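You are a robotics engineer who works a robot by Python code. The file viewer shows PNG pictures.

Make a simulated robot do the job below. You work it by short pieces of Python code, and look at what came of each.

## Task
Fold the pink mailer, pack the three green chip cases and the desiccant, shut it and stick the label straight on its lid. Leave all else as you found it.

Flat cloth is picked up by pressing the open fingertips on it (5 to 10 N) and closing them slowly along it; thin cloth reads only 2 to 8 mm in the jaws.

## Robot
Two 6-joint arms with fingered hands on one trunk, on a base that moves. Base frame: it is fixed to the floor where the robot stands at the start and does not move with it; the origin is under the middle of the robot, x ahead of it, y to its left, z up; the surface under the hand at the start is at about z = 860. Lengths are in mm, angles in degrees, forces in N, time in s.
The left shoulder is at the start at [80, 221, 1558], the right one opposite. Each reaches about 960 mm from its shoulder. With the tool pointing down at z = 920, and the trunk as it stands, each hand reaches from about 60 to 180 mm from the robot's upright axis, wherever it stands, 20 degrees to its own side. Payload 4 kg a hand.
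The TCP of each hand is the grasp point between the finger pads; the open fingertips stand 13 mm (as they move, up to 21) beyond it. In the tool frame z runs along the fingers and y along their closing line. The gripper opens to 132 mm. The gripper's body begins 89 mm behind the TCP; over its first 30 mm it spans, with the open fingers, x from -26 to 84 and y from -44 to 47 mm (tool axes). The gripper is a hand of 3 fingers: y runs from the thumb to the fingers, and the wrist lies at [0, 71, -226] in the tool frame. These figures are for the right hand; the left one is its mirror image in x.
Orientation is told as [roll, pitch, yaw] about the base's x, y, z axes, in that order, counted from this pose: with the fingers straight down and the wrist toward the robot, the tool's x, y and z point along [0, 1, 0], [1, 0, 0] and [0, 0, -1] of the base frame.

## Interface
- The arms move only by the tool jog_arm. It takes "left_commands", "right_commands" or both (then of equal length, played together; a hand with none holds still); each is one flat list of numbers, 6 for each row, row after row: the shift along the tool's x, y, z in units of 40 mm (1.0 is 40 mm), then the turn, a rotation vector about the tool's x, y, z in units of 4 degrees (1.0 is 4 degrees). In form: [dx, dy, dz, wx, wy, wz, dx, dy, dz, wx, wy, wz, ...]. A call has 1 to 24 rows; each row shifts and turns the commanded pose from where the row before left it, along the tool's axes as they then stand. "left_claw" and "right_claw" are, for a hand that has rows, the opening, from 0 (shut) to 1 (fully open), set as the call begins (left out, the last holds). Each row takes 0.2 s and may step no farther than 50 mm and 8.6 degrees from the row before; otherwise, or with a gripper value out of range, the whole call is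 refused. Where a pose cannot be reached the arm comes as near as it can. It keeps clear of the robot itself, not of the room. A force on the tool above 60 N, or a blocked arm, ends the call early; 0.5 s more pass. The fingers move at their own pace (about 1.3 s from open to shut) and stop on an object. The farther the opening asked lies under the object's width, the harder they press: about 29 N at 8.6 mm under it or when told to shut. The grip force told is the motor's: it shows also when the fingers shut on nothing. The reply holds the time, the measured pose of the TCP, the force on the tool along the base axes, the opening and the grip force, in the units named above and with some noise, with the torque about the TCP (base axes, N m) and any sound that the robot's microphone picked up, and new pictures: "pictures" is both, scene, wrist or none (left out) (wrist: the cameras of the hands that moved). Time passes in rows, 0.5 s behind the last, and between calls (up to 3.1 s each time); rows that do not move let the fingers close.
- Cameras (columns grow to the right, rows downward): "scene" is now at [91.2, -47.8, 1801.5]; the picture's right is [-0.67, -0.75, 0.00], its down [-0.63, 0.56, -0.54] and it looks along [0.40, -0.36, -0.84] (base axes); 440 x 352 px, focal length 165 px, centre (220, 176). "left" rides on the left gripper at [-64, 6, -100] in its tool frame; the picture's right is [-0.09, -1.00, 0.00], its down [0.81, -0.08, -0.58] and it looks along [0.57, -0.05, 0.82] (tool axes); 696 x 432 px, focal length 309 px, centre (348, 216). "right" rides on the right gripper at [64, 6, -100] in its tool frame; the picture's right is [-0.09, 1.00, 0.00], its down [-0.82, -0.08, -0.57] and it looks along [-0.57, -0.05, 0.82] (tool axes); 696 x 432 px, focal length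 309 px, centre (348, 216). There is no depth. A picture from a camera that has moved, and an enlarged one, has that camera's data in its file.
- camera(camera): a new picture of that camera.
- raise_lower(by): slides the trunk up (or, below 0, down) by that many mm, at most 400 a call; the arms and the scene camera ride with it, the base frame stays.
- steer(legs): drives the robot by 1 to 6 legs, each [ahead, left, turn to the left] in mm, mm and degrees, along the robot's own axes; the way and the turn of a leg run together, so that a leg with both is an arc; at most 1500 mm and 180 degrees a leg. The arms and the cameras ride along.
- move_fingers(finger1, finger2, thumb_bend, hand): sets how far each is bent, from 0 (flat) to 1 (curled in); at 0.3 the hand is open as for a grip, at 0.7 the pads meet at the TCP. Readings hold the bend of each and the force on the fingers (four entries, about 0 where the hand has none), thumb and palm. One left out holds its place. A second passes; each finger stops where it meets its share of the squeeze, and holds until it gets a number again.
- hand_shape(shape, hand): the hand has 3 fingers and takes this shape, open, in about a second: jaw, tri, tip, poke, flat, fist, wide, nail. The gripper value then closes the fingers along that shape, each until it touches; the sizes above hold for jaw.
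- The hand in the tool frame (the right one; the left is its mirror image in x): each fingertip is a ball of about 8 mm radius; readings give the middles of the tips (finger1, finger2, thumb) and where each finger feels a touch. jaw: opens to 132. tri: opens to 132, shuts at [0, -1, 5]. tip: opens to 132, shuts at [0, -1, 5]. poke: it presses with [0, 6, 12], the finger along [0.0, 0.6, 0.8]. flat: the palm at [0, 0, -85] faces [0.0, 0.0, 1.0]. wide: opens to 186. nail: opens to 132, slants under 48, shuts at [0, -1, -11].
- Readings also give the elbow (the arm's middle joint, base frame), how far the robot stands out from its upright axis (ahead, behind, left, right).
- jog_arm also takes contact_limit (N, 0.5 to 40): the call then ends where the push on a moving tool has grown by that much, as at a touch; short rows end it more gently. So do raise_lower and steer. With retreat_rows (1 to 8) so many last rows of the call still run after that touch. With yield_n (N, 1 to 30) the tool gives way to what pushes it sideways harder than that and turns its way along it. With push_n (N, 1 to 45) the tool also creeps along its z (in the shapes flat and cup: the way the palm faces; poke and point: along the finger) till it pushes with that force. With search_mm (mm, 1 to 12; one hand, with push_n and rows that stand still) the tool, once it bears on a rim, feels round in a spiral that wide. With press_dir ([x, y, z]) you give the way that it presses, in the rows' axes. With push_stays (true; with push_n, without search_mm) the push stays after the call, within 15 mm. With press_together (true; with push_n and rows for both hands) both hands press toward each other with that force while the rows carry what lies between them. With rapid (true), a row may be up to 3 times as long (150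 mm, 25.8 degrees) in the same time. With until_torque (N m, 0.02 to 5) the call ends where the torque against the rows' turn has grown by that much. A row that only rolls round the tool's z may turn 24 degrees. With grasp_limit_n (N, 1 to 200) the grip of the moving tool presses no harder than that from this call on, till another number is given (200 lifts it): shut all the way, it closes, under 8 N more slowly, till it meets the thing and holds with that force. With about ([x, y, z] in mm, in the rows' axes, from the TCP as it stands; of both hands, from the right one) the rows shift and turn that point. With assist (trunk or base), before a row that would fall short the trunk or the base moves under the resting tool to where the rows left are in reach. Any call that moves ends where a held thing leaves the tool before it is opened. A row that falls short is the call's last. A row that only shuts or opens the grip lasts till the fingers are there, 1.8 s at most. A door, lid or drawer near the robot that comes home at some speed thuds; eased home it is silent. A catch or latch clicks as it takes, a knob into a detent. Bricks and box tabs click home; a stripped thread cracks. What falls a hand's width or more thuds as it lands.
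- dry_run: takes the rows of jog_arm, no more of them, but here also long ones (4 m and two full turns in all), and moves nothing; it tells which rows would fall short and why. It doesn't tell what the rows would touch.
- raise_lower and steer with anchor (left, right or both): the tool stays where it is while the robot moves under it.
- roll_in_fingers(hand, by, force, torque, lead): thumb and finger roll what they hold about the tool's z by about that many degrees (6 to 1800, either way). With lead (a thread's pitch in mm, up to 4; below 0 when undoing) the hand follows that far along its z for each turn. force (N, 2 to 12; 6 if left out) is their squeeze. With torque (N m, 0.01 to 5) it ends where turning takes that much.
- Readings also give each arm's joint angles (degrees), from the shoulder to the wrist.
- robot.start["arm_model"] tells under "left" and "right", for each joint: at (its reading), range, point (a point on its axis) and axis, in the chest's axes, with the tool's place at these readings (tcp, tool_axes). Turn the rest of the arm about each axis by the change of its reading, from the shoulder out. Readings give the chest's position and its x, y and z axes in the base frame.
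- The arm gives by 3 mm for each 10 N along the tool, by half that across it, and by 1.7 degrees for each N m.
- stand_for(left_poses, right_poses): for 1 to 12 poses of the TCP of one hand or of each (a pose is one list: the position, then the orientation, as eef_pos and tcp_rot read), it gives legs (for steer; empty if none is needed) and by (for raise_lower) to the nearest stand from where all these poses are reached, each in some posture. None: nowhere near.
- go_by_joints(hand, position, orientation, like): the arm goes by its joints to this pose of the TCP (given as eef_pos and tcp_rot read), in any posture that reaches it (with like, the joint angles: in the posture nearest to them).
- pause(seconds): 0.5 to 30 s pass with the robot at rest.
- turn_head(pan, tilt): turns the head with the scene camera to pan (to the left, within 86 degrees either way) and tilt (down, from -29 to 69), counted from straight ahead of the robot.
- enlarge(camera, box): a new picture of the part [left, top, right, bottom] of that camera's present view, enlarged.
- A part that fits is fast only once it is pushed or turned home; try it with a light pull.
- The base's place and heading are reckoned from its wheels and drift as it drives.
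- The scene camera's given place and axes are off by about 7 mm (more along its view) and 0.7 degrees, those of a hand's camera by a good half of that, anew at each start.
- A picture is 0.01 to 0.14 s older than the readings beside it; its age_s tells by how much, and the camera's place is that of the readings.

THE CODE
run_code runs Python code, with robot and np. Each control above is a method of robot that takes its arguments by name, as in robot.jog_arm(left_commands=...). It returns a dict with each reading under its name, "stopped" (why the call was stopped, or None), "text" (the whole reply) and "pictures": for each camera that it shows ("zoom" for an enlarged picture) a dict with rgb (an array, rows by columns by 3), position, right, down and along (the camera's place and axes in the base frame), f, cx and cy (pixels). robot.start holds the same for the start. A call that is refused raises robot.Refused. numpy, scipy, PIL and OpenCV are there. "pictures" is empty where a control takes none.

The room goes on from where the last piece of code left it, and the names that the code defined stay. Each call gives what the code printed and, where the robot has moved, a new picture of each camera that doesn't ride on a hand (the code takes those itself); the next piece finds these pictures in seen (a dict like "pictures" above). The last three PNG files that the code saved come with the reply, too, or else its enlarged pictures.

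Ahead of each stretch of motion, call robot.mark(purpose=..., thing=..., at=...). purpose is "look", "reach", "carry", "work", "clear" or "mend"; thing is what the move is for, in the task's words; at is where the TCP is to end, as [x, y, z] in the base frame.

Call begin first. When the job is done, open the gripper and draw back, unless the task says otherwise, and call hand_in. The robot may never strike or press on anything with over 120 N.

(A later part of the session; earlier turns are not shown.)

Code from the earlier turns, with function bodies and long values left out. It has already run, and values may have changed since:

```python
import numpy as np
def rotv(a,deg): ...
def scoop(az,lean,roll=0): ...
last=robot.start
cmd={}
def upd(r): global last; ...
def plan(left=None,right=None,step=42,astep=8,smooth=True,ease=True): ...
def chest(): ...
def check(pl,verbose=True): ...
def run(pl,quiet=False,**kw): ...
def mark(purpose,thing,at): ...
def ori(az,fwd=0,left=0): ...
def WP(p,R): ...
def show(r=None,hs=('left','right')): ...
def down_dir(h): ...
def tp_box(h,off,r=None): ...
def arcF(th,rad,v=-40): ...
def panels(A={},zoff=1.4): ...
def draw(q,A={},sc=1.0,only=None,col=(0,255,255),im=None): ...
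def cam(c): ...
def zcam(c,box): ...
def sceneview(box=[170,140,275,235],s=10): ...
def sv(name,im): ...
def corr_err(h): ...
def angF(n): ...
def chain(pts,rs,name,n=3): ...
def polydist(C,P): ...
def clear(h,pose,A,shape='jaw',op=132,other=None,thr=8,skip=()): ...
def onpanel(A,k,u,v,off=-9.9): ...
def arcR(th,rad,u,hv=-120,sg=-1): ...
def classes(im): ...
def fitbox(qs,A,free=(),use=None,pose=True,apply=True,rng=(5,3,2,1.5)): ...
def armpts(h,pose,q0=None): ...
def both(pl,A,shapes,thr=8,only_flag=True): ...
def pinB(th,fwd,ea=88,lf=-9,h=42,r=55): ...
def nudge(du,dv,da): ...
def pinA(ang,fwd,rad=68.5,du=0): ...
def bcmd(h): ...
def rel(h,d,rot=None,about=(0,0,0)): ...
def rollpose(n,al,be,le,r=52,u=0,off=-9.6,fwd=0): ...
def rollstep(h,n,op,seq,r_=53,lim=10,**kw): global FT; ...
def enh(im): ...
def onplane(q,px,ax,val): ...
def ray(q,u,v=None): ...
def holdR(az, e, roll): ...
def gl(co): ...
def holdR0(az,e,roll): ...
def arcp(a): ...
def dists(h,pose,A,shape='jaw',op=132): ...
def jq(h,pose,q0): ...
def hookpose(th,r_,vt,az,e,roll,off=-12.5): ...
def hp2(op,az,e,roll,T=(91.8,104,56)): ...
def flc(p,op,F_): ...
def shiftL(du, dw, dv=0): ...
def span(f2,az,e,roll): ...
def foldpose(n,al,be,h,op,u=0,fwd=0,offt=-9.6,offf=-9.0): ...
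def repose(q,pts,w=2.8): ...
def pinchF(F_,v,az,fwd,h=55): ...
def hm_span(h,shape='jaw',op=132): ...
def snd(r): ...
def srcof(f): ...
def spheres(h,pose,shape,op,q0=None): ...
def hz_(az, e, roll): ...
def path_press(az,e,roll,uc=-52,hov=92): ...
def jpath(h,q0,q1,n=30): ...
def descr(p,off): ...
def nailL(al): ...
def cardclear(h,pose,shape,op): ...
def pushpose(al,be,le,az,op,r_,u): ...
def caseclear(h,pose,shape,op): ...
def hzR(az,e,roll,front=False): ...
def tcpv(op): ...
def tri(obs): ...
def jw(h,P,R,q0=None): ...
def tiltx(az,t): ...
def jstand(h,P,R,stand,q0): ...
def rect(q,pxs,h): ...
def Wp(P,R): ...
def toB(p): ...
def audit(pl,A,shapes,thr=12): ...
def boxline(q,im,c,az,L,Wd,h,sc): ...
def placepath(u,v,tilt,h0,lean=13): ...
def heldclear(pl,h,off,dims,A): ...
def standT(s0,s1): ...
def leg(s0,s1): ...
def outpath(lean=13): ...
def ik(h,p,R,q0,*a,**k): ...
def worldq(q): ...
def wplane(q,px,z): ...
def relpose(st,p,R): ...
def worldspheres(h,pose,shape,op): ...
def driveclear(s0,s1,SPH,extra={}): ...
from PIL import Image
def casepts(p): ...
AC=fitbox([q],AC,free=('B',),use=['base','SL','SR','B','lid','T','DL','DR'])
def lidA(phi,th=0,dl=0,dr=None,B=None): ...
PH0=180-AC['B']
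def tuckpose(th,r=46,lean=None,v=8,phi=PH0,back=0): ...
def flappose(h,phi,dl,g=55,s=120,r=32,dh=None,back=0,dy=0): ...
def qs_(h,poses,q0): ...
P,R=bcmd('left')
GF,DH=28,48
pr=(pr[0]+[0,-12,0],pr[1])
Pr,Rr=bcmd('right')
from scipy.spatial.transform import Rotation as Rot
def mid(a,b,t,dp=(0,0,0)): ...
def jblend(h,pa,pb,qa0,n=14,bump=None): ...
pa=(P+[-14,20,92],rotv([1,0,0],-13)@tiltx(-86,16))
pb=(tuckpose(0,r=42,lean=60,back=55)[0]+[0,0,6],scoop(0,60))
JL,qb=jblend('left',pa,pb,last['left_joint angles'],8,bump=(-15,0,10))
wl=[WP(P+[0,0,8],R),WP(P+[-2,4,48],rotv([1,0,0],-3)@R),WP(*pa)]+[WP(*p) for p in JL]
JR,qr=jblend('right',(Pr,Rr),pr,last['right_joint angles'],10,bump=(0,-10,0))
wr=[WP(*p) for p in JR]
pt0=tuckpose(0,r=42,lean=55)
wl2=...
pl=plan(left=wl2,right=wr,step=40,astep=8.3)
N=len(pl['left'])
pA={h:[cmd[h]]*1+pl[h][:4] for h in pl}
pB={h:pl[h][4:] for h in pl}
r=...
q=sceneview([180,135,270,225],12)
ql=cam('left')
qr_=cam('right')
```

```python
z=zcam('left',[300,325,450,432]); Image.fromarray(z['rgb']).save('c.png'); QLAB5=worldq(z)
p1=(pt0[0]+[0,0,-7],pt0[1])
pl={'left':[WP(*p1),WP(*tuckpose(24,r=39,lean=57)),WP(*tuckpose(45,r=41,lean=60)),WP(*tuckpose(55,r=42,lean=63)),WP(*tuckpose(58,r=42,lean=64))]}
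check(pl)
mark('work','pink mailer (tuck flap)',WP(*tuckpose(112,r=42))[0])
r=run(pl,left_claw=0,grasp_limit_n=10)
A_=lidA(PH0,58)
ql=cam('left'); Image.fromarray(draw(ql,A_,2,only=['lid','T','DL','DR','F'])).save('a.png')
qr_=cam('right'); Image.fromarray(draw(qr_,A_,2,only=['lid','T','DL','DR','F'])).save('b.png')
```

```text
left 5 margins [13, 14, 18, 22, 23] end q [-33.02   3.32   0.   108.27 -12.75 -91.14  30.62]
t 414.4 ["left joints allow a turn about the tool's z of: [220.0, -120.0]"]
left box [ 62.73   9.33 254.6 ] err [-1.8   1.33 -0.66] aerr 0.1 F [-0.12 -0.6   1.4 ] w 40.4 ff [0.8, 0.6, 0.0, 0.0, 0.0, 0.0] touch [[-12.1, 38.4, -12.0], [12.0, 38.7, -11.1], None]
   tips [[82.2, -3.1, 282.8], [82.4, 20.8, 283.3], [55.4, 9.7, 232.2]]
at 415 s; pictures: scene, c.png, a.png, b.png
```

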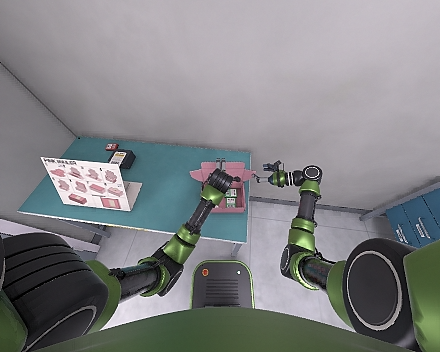

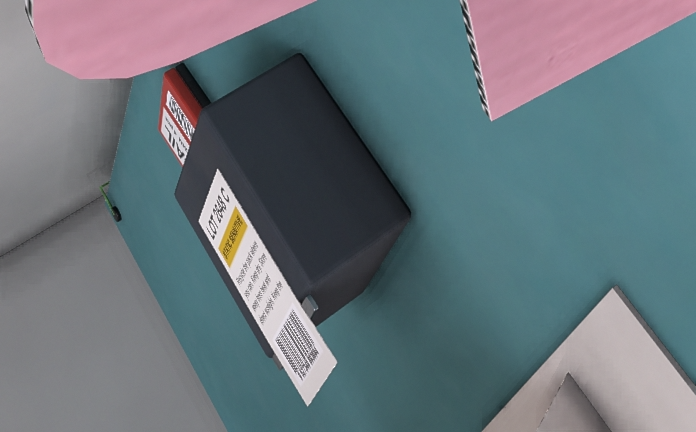

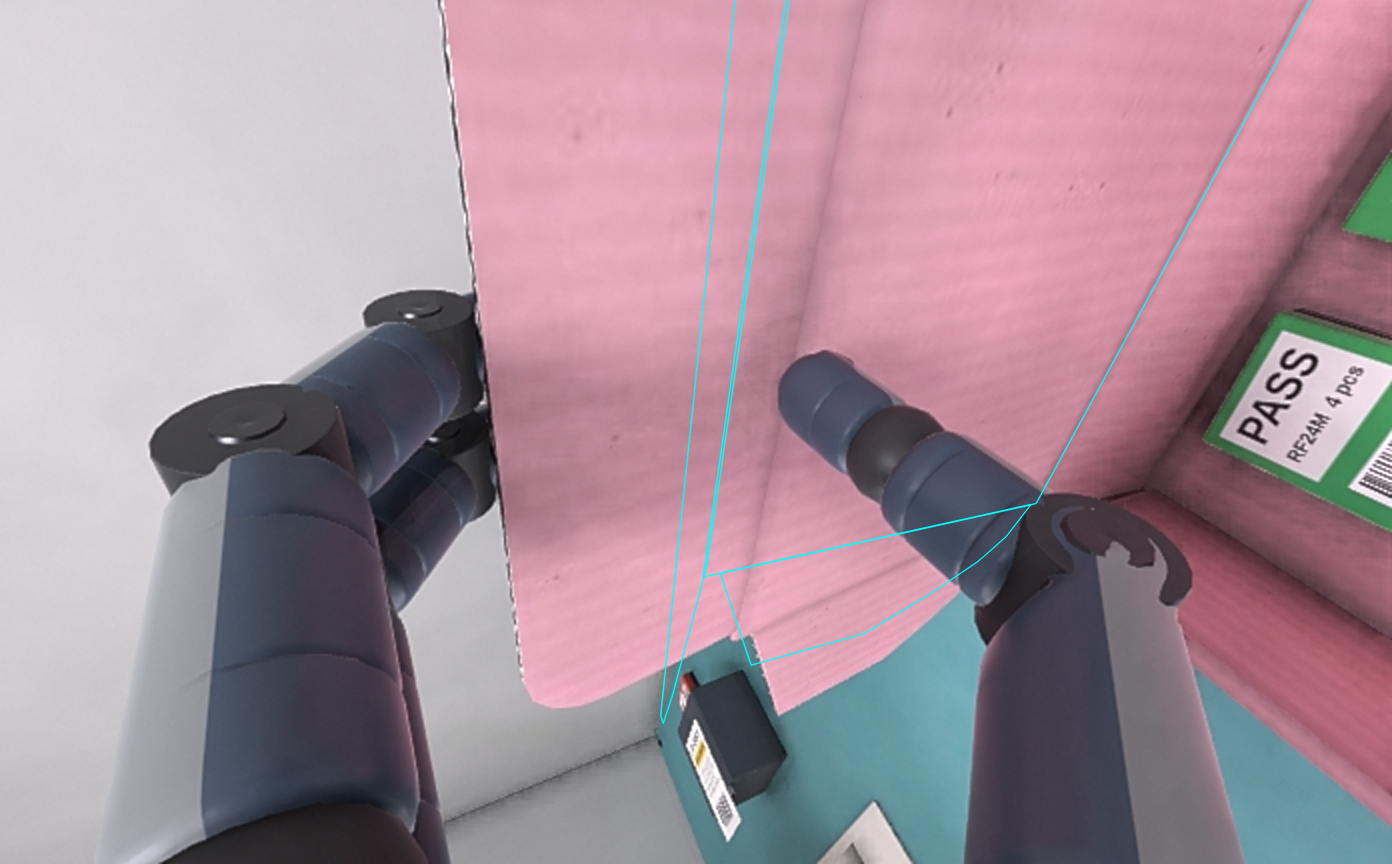

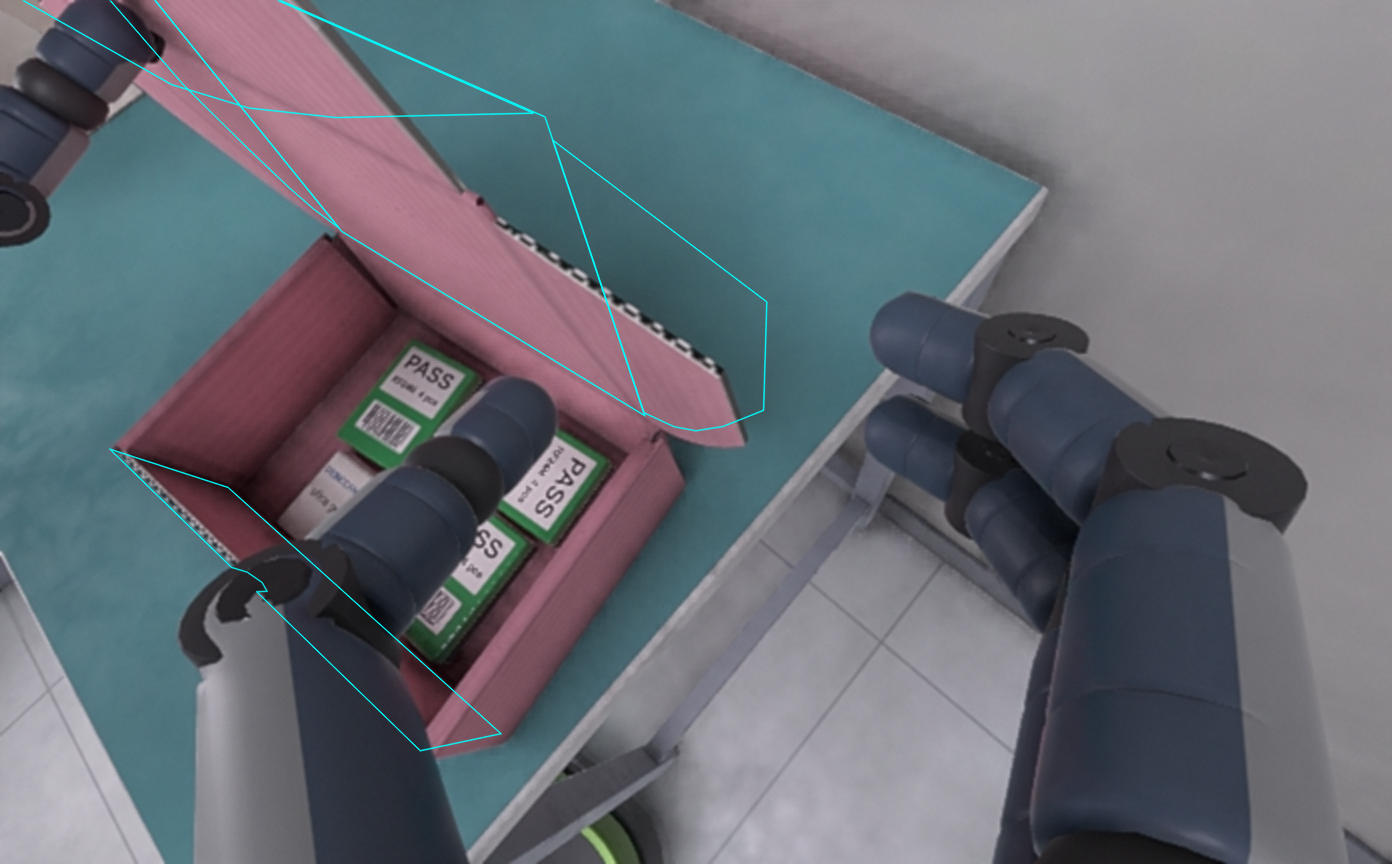

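```python
r=upd(robot.pause(seconds=0.5)); show(r,['left']); print(r['left_bend'],r['left_finger_force'])
ql=cam('left'); Image.fromarray(draw(ql,A_,2,only=['lid','T','DL','DR','F'])).save('a.png')
qr_=cam('right'); Image.fromarray(draw(qr_,A_,2,only=['lid','T','DL','DR','F'])).save('b.png')
```

```text
t 416.0 []
left box [ 62.43   9.34 254.8 ] err [-2.1   1.34 -0.46] aerr 0.1 F [ 0.27 -0.12  1.42] w 23.7 ff [1.9, 1.9, 0.0, 0.0, 1.9, 0.0] touch [[-12.1, 38.6, -13.0], [11.9, 38.0, -13.3], [1.2, -4.3, 11.2]]
   tips [[80.2, -2.3, 281.0], [80.9, 20.0, 279.6], [61.8, 9.2, 250.1]]
[0.56, 0.56, 0.73] 10.1
at 416 s; pictures: scene, a.png, b.png
```

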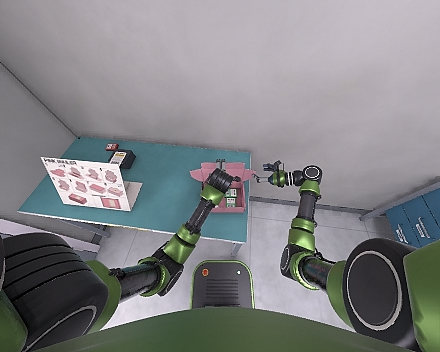

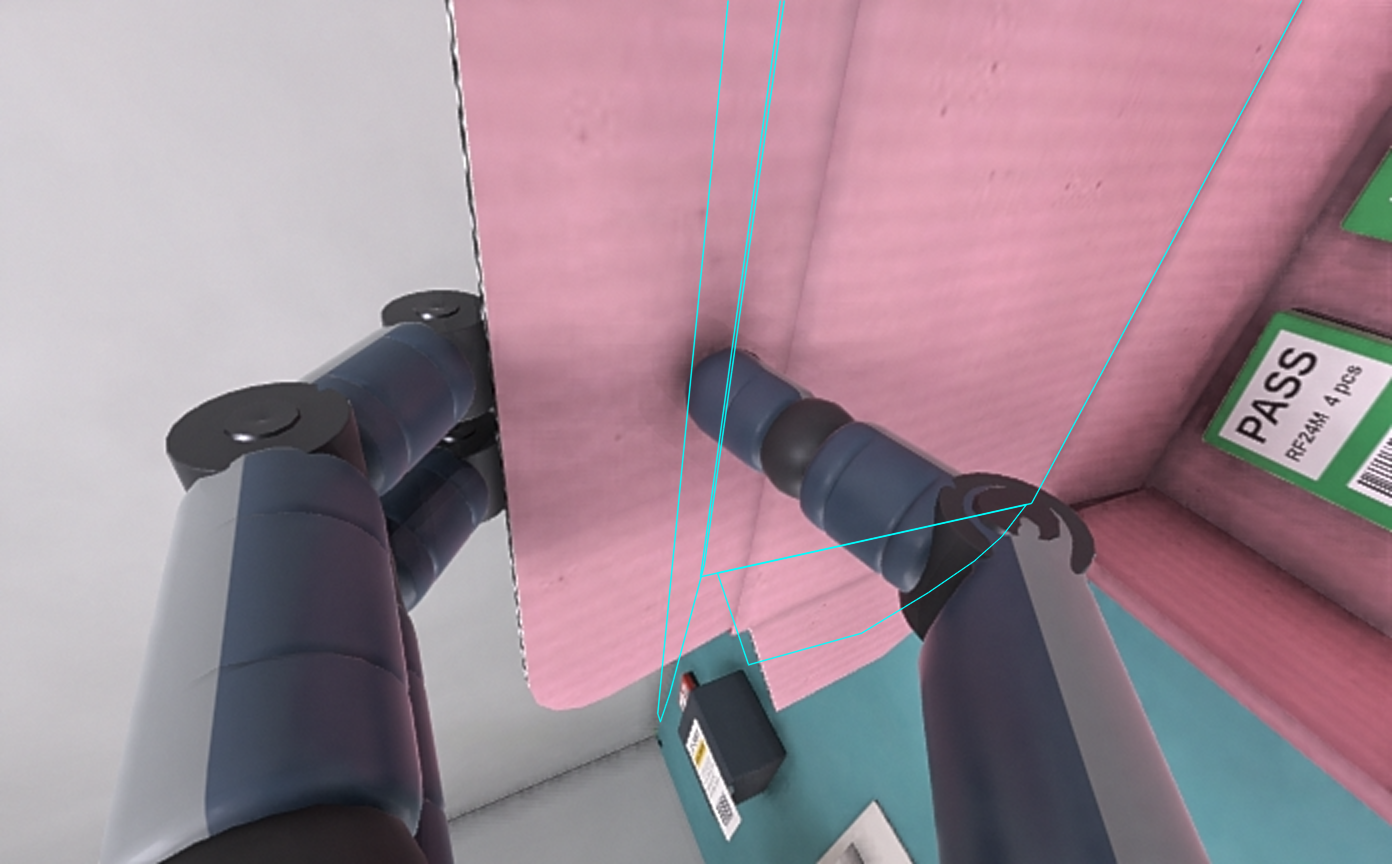

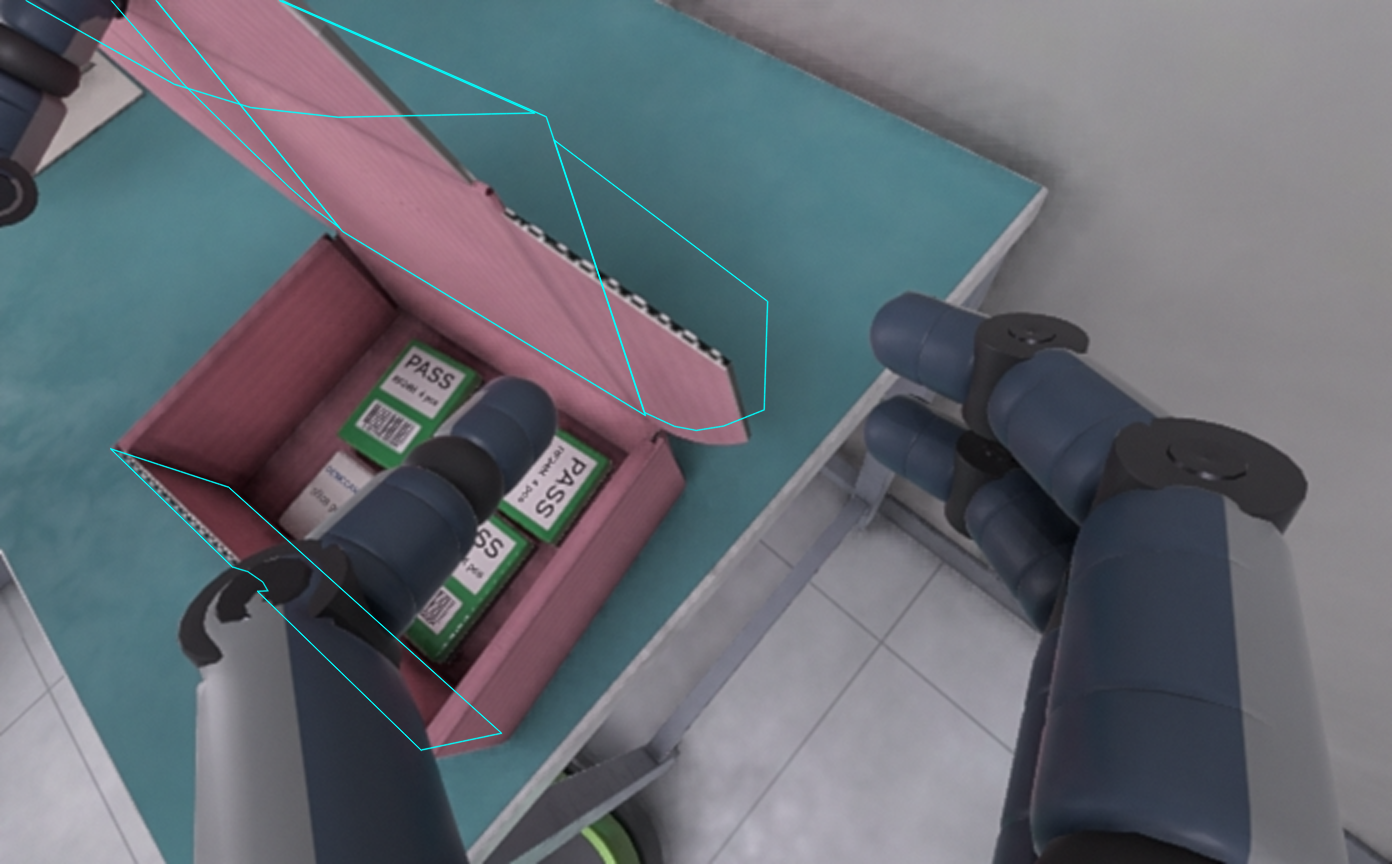

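```python
qs=sceneview([180,135,270,225],12)
A1=lidA(83,6)
A1=fitbox([ql,qr_,qs],A1,free=('lid','T','B'),use=['base','SL','SR','B','lid','T','DL','DR'],apply=False,rng=(10,6,3,2))
print(180-A1['B']-A1['lid'])
Image.fromarray(draw(ql,A1,2,only=['lid','T','DL','DR','F'])).save('a.png');Image.fromarray(draw(qr_,A1,2,only=['lid','T','DL','DR','F'])).save('b.png');Image.fromarray(draw(qs,A1,1,only=['lid','T','DL','DR','F'])).save('c.png')
print(last['text'][:900]); print(panels(A1,0)[0]['T'][[0,3]].round(1))
```

```text
fit n [60, 264, 221] rms 1.25 pose [-0.09 -1.37  0.13] {'lid': 6.2, 'T': 7.3, 'B': 86.6}
87.26140872071124
time: 416.0
left_eef_pos: [593.1, -601.6, 1114.8]
left_tcp_rot: [0.1, -64.0, 1.5]
left_force: [-0.5, -0.6, 2.7]
left_mean force: [0.27, -0.11, 1.42]
left_torque: [0.0, 0.07, -0.01]
left_grip_width: 23.7
left_finger_force: 10.1
left_shape: jaw
left_bend: [0.56, 0.56, 0.73]
left_finger forces: [1.9, 1.9, 0.0, 0.0, 1.9, 0.0]
left_fingertips: [[-11.6, 31.4, 4.5], [10.7, 30.4, 5.7], [-0.1, -4.5, 1.5]]
left_touch: [[-12.1, 38.6, -13.0], [11.9, 38.0, -13.3], [1.2, -4.3, 11.2]]
left_joint angles: [-33.5, 2.7, 0.0, 109.2, -13.1, -91.4, 30.9]
left_elbow: [140.7, -435.5, 1186.3]
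right_eef_pos: [594.8, -799.7, 1084.5]
right_tcp_rot: [57.6, 3.6, -50.5]
right_force: [0.5, -0.3, 0.4]
right_mean force: [0.54, 0.08, -0.29]
right_torque: [-0.01, -0.02, 0.04]
right_grip_width: 62.9
right_finger_force: 0.1
right_shape: jaw
right_bend: [0.51, 0.51, 0.51]
right_finger forces: [0.0, 0.1, 0.1, 0.1, 0.0, 0.0]
ri
[[  76.4 -107.   228. ]
 [  64.5  -88.   294.9]]
at 416 s; pictures: a.png, b.png, c.png
```

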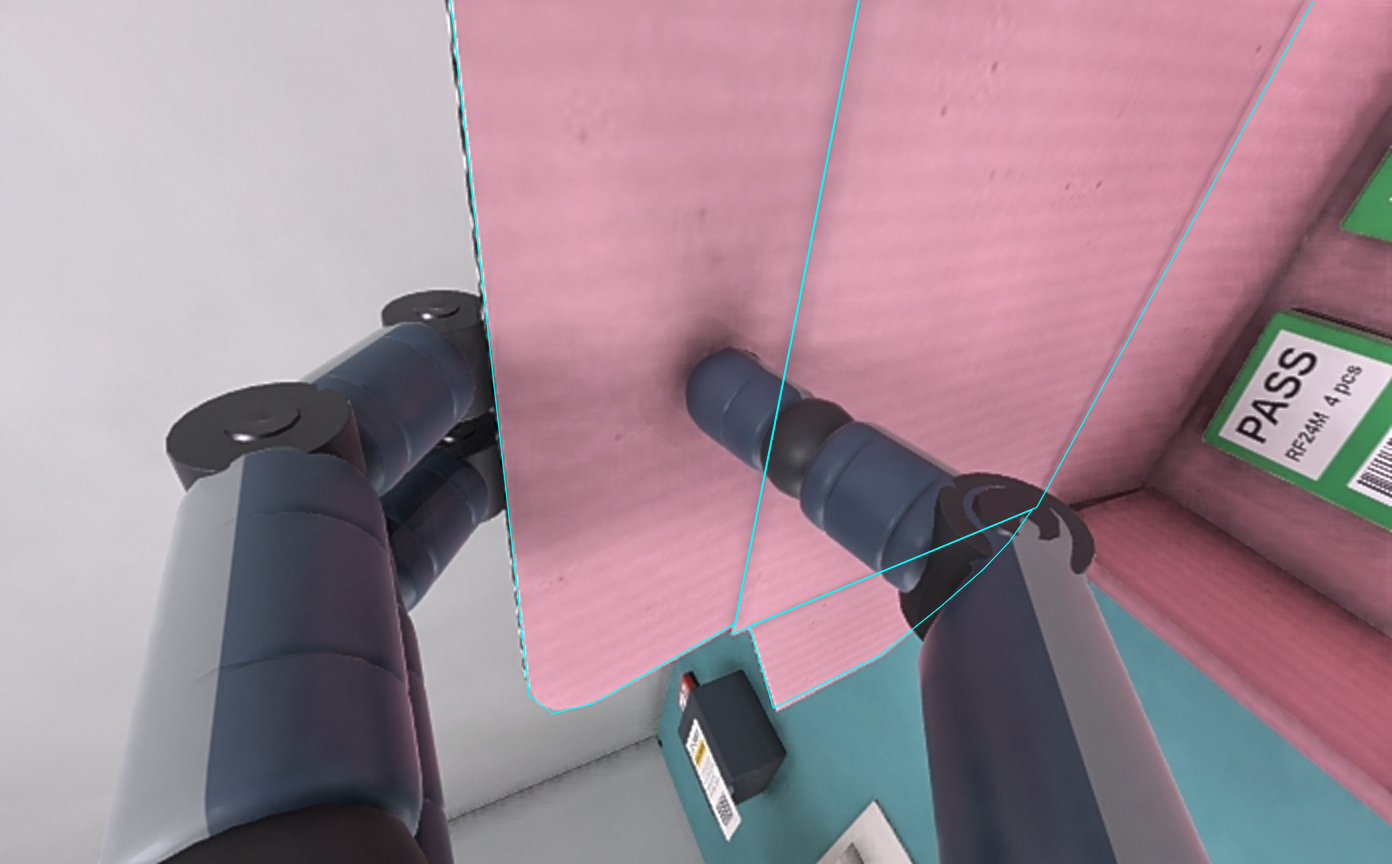

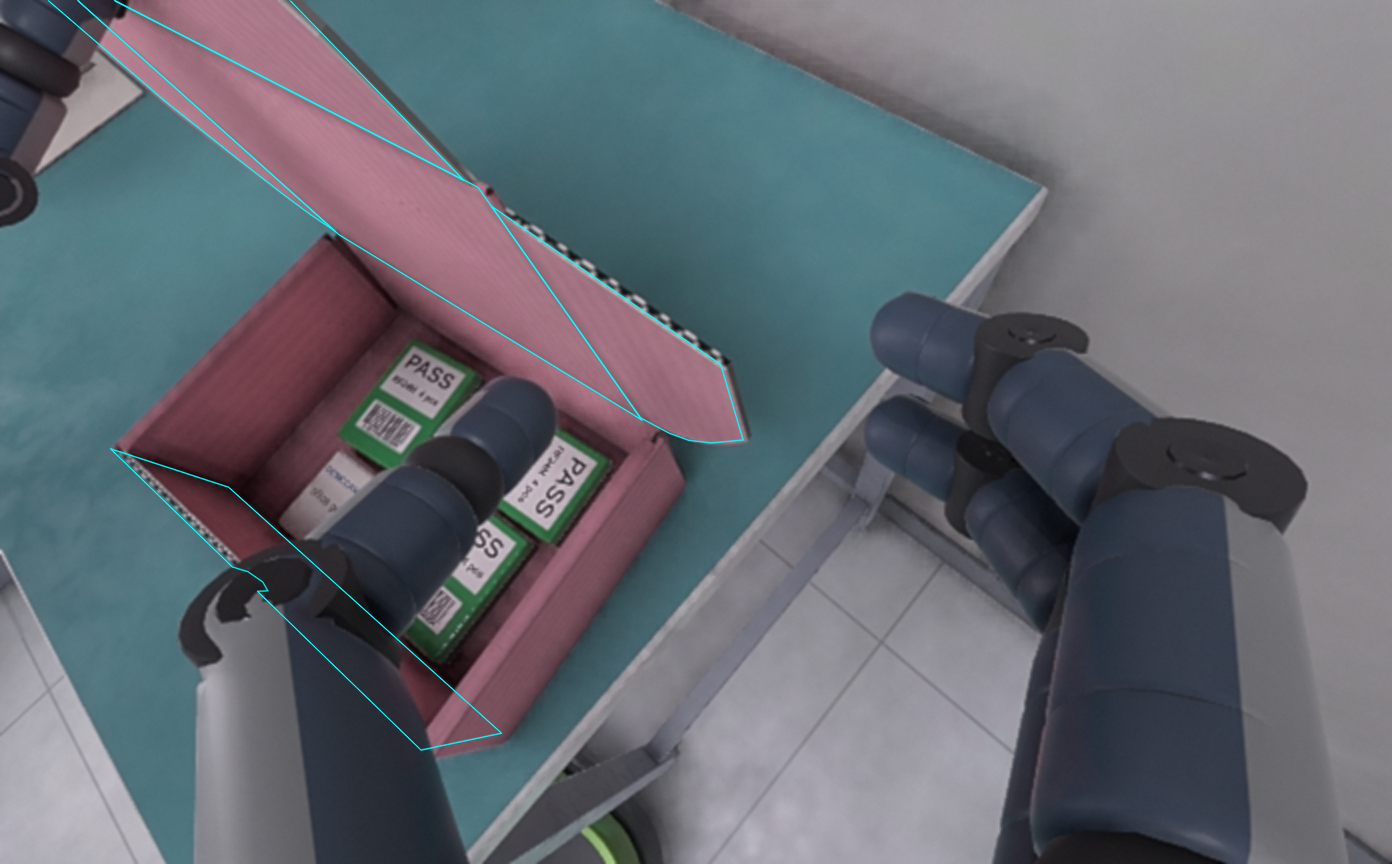

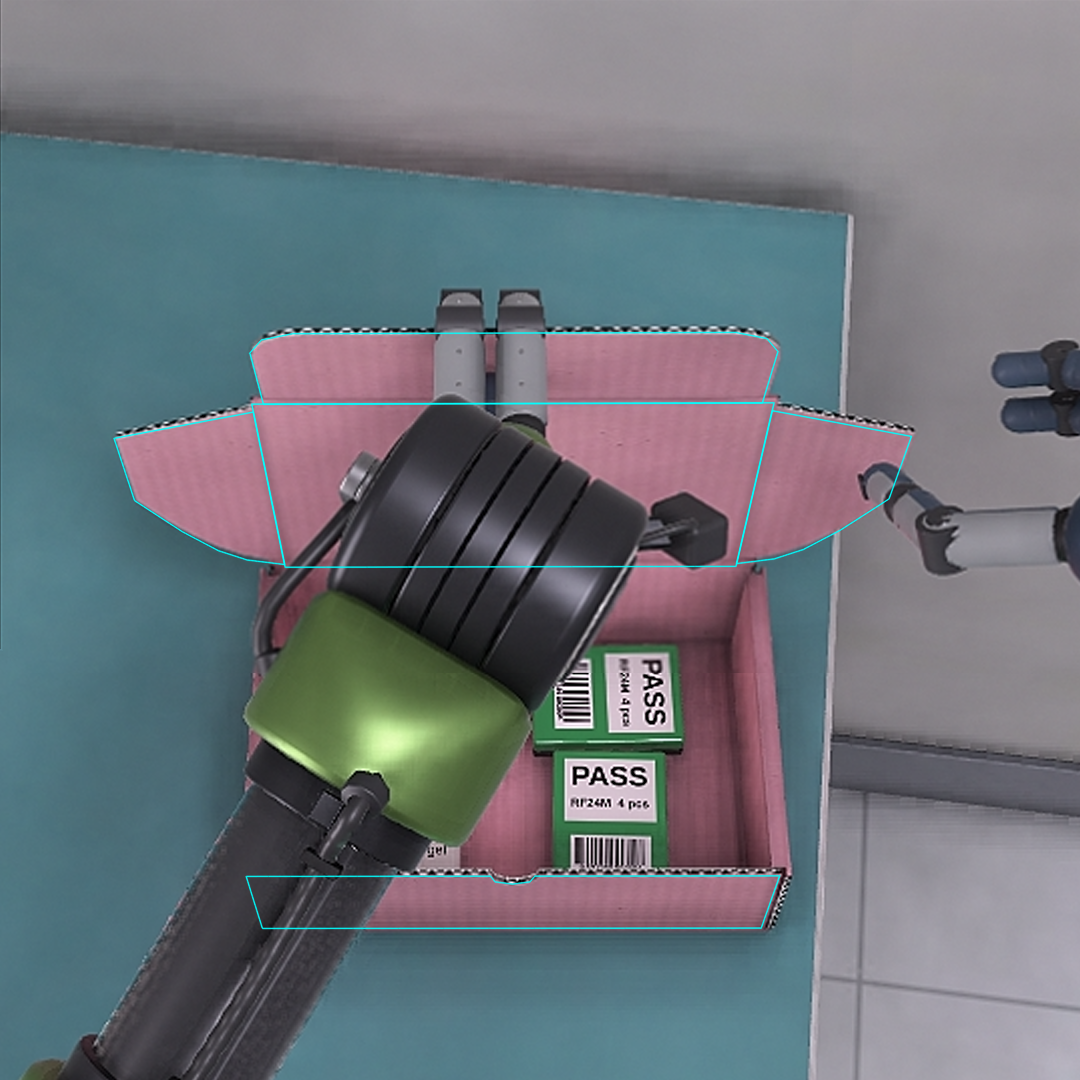

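```python
def rot_about(p,c,deg,ax=(0,-1,0)):
    Rr=rotv(list(ax),deg); c=np.array(c,float); return (c+Rr@(p[0]-c),Rr@p[1])
p0=bcmd('left'); Cc=np.array([78.,8,228])
ps=[rot_about(p0,Cc,a) for a in (5,12,20,28,33)]
print([(p[0].round(1).tolist(),np.degrees(np.arctan2(p[1][0,2],-p[1][2,2])).round()) for p in ps])
pl={'left':[WP(*p) for p in ps]+[WP(*ps[-1])]*2}
check(pl)
r=run(pl); print(r['left_bend'],r['left_finger_force'],r.get('left_mean force'),r['left_torque'])
def lookfit(A,free=('lid','T','B'),cams=('left','right'),rng=(10,6,3,2),apply=False,only=['lid','T','DL','DR','F'],use=['base','SL','SR','B','lid','T','DL','DR']):
    global ql,qr_,qs
    ql=cam('left'); qr_=cam('right'); qs=sceneview([180,135,270,225],12)
    A=fitbox([{'left':ql,'right':qr_}[c] for c in cams]+[qs],A,free=free,use=use,apply=apply,rng=rng); print('phi',round(180-A['B']-A['lid'],1))
    if apply: ql=cam('left'); qr_=cam('right'); qs=sceneview([180,135,270,225],12)
    Image.fromarray(draw(ql,A,2,only=only)).save('a.png');Image.fromarray(draw(qr_,A,2,only=only)).save('b.png');Image.fromarray(draw(qs,A,1,only=only)).save('c.png')
    return A
A1['T']=40
A1=lookfit(A1)
```

```text
[([62.2, 8.0, 254.0], np.float64(69.0)), ([59.2, 8.0, 251.9], np.float64(76.0)), ([56.0, 8.0, 249.0], np.float64(84.0)), ([53.3, 8.0, 245.8], np.float64(92.0)), ([51.9, 8.0, 243.5], np.float64(97.0))]
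left 7 margins [30, 39, 42, 46, 49, 49, 49] end q [-39.97  -7.25   0.    97.52 -44.5  -50.3   56.88]
t 418.1 ["left joints allow a turn about the tool's z of: [190.0, -50.0]"]
left box [ 50.93   9.48 245.1 ] err [-0.93  1.48  1.57] aerr 0.6 F [-0.39 -0.3   0.17] w 15.1 ff [4.4, 3.7, 0.0, 0.1, 8.0, 0.0] touch [[-11.9, 33.6, -13.1], [10.5, 34.4, -13.3], [2.8, -2.7, 13.3]]
   tips [[51.1, -2.9, 270.5], [52.6, 21.4, 270.5], [53.8, 9.6, 243.1]]
[0.6, 0.6, 0.7] 10.4 [-0.38, -0.31, 0.17] [0.0, 0.32, 0.05]
fit n [19, 292, 287] rms 1.50 pose [ 3.5  -0.97  0.31] {'lid': 4.7, 'T': -59.7, 'B': 87.1}
phi 88.2
at 418 s; pictures: scene, a.png, b.png, c.png
```

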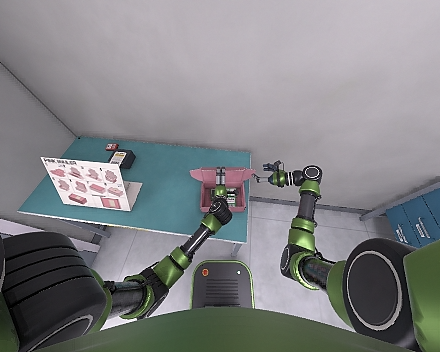

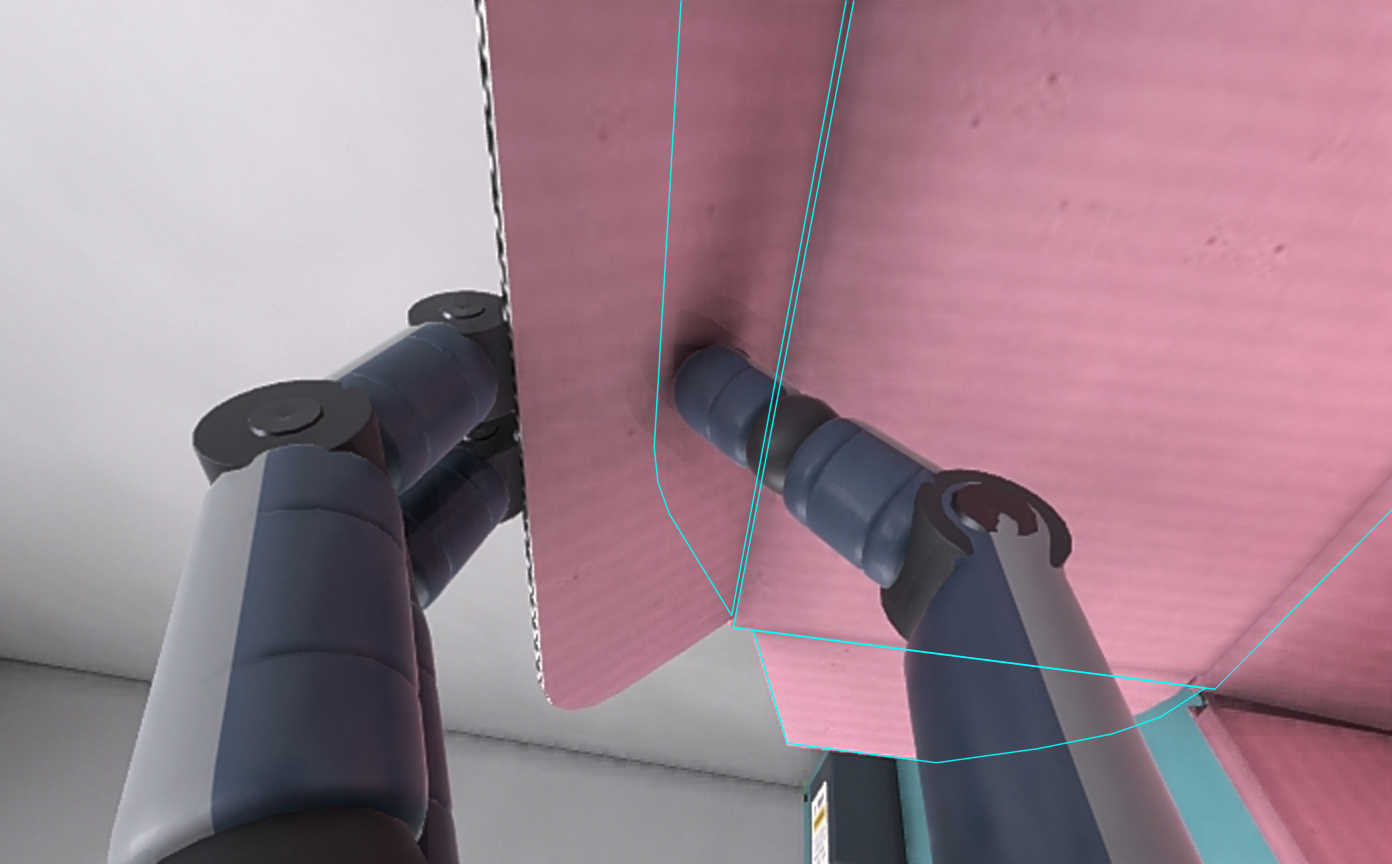

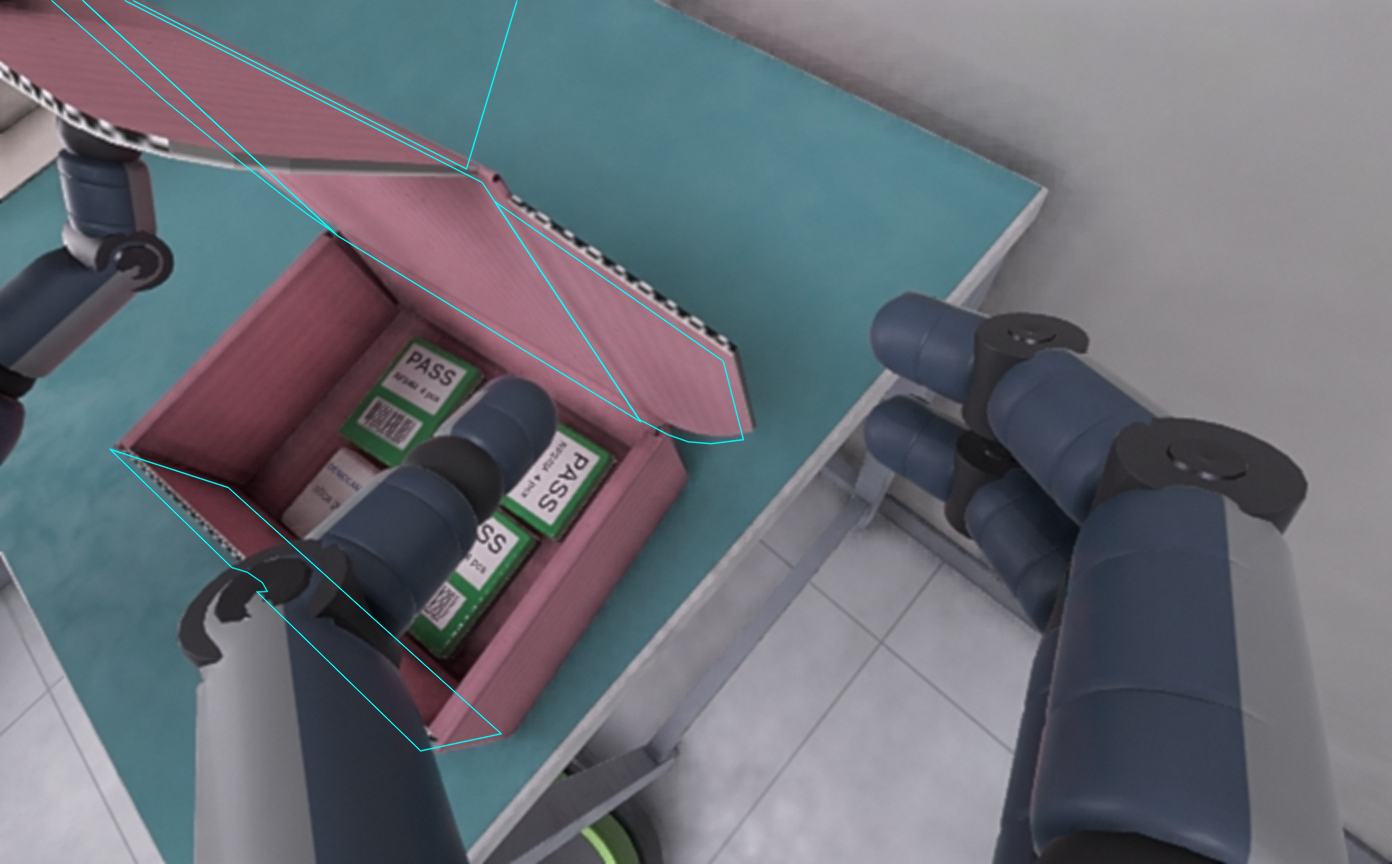

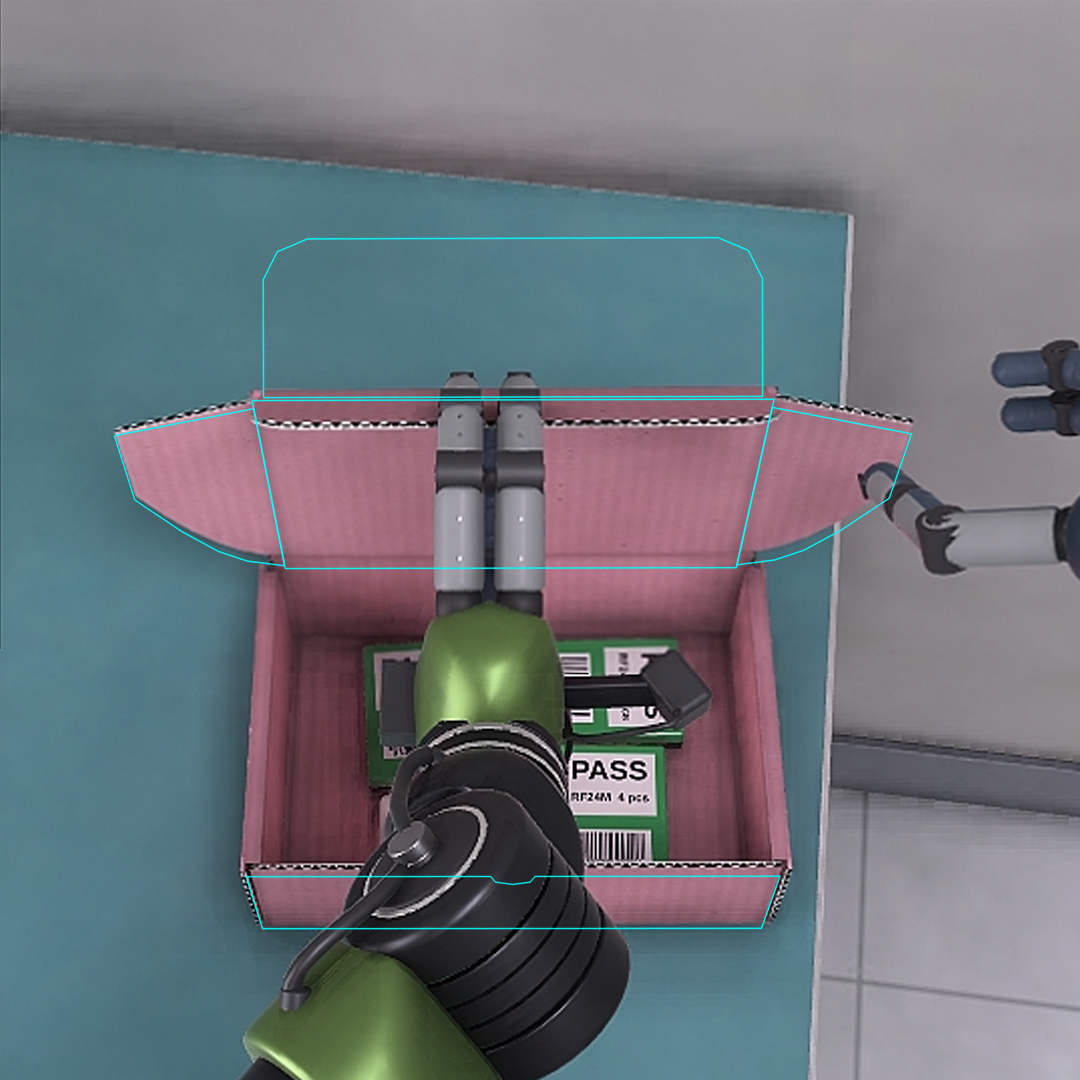

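```python
ps=[]
for t in (0.08,0.2,0.35,0.5,0.65,0.8,0.92,1.0):
    cu=80-9*min(1,t*2); rad=34+14.5*t; an=np.radians(31-56*t)
    ps.append((np.array([cu+1-rad*np.cos(an),8,226+rad*np.sin(an)]),scoop(0,97+17*t)))
print([p[0].round(1).tolist() for p in ps])
pl={'left':[WP(*p) for p in ps]+[WP(*ps[-1])]*2}
check(pl)
r=run(pl,grasp_limit_n=22); print(r['left_bend'],r['left_finger_force'],r.get('left_mean force'),r['left_torque'])
A1['T']=100; A1['lid']=10
A1=lookfit(A1,free=('lid','B'),use=['base','SL','SR','B','lid','DL','DR'])
```

```text
[[48.1, 8.0, 241.7], [42.7, 8.0, 238.5], [36.4, 8.0, 233.7], [30.8, 8.0, 228.2], [28.8, 8.0, 221.9], [27.7, 8.0, 215.1], [27.7, 8.0, 209.4], [28.0, 8.0, 205.5]]
left 10 margins [50, 51, 54, 56, 57, 58, 59, 60, 60, 60] end q [-43.1   -5.67   0.    77.24 -86.38 -41.25  99.88]
t 420.2 ["left joints allow a turn about the tool's z of: [110.0, -30.0]"]
left box [ 27.22   9.5  206.7 ] err [-0.82  1.5   1.2 ] aerr 0.6 F [-0.    1.17  5.03] w 7.2 ff [8.1, 8.2, 0.0, 0.1, 11.5, 0.0] touch [[-11.3, 14.4, 2.3], [12.4, 14.6, 1.6], [0.0, 10.6, 2.0]]
   tips [[22.1, -2.5, 226.4], [22.7, 21.4, 226.9], [25.8, 9.2, 211.5]]
[0.64, 0.63, 0.7] 22.1 [-0.04, 1.17, 5.03] [-0.01, -0.01, 0.01]
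fit n [2, 213, 272] rms 1.50 pose [ 4.05 -0.35  0.55] {'lid': 10.7, 'B': 86.7}
phi 82.6
at 420 s; pictures: scene, a.png, b.png, c.png
```

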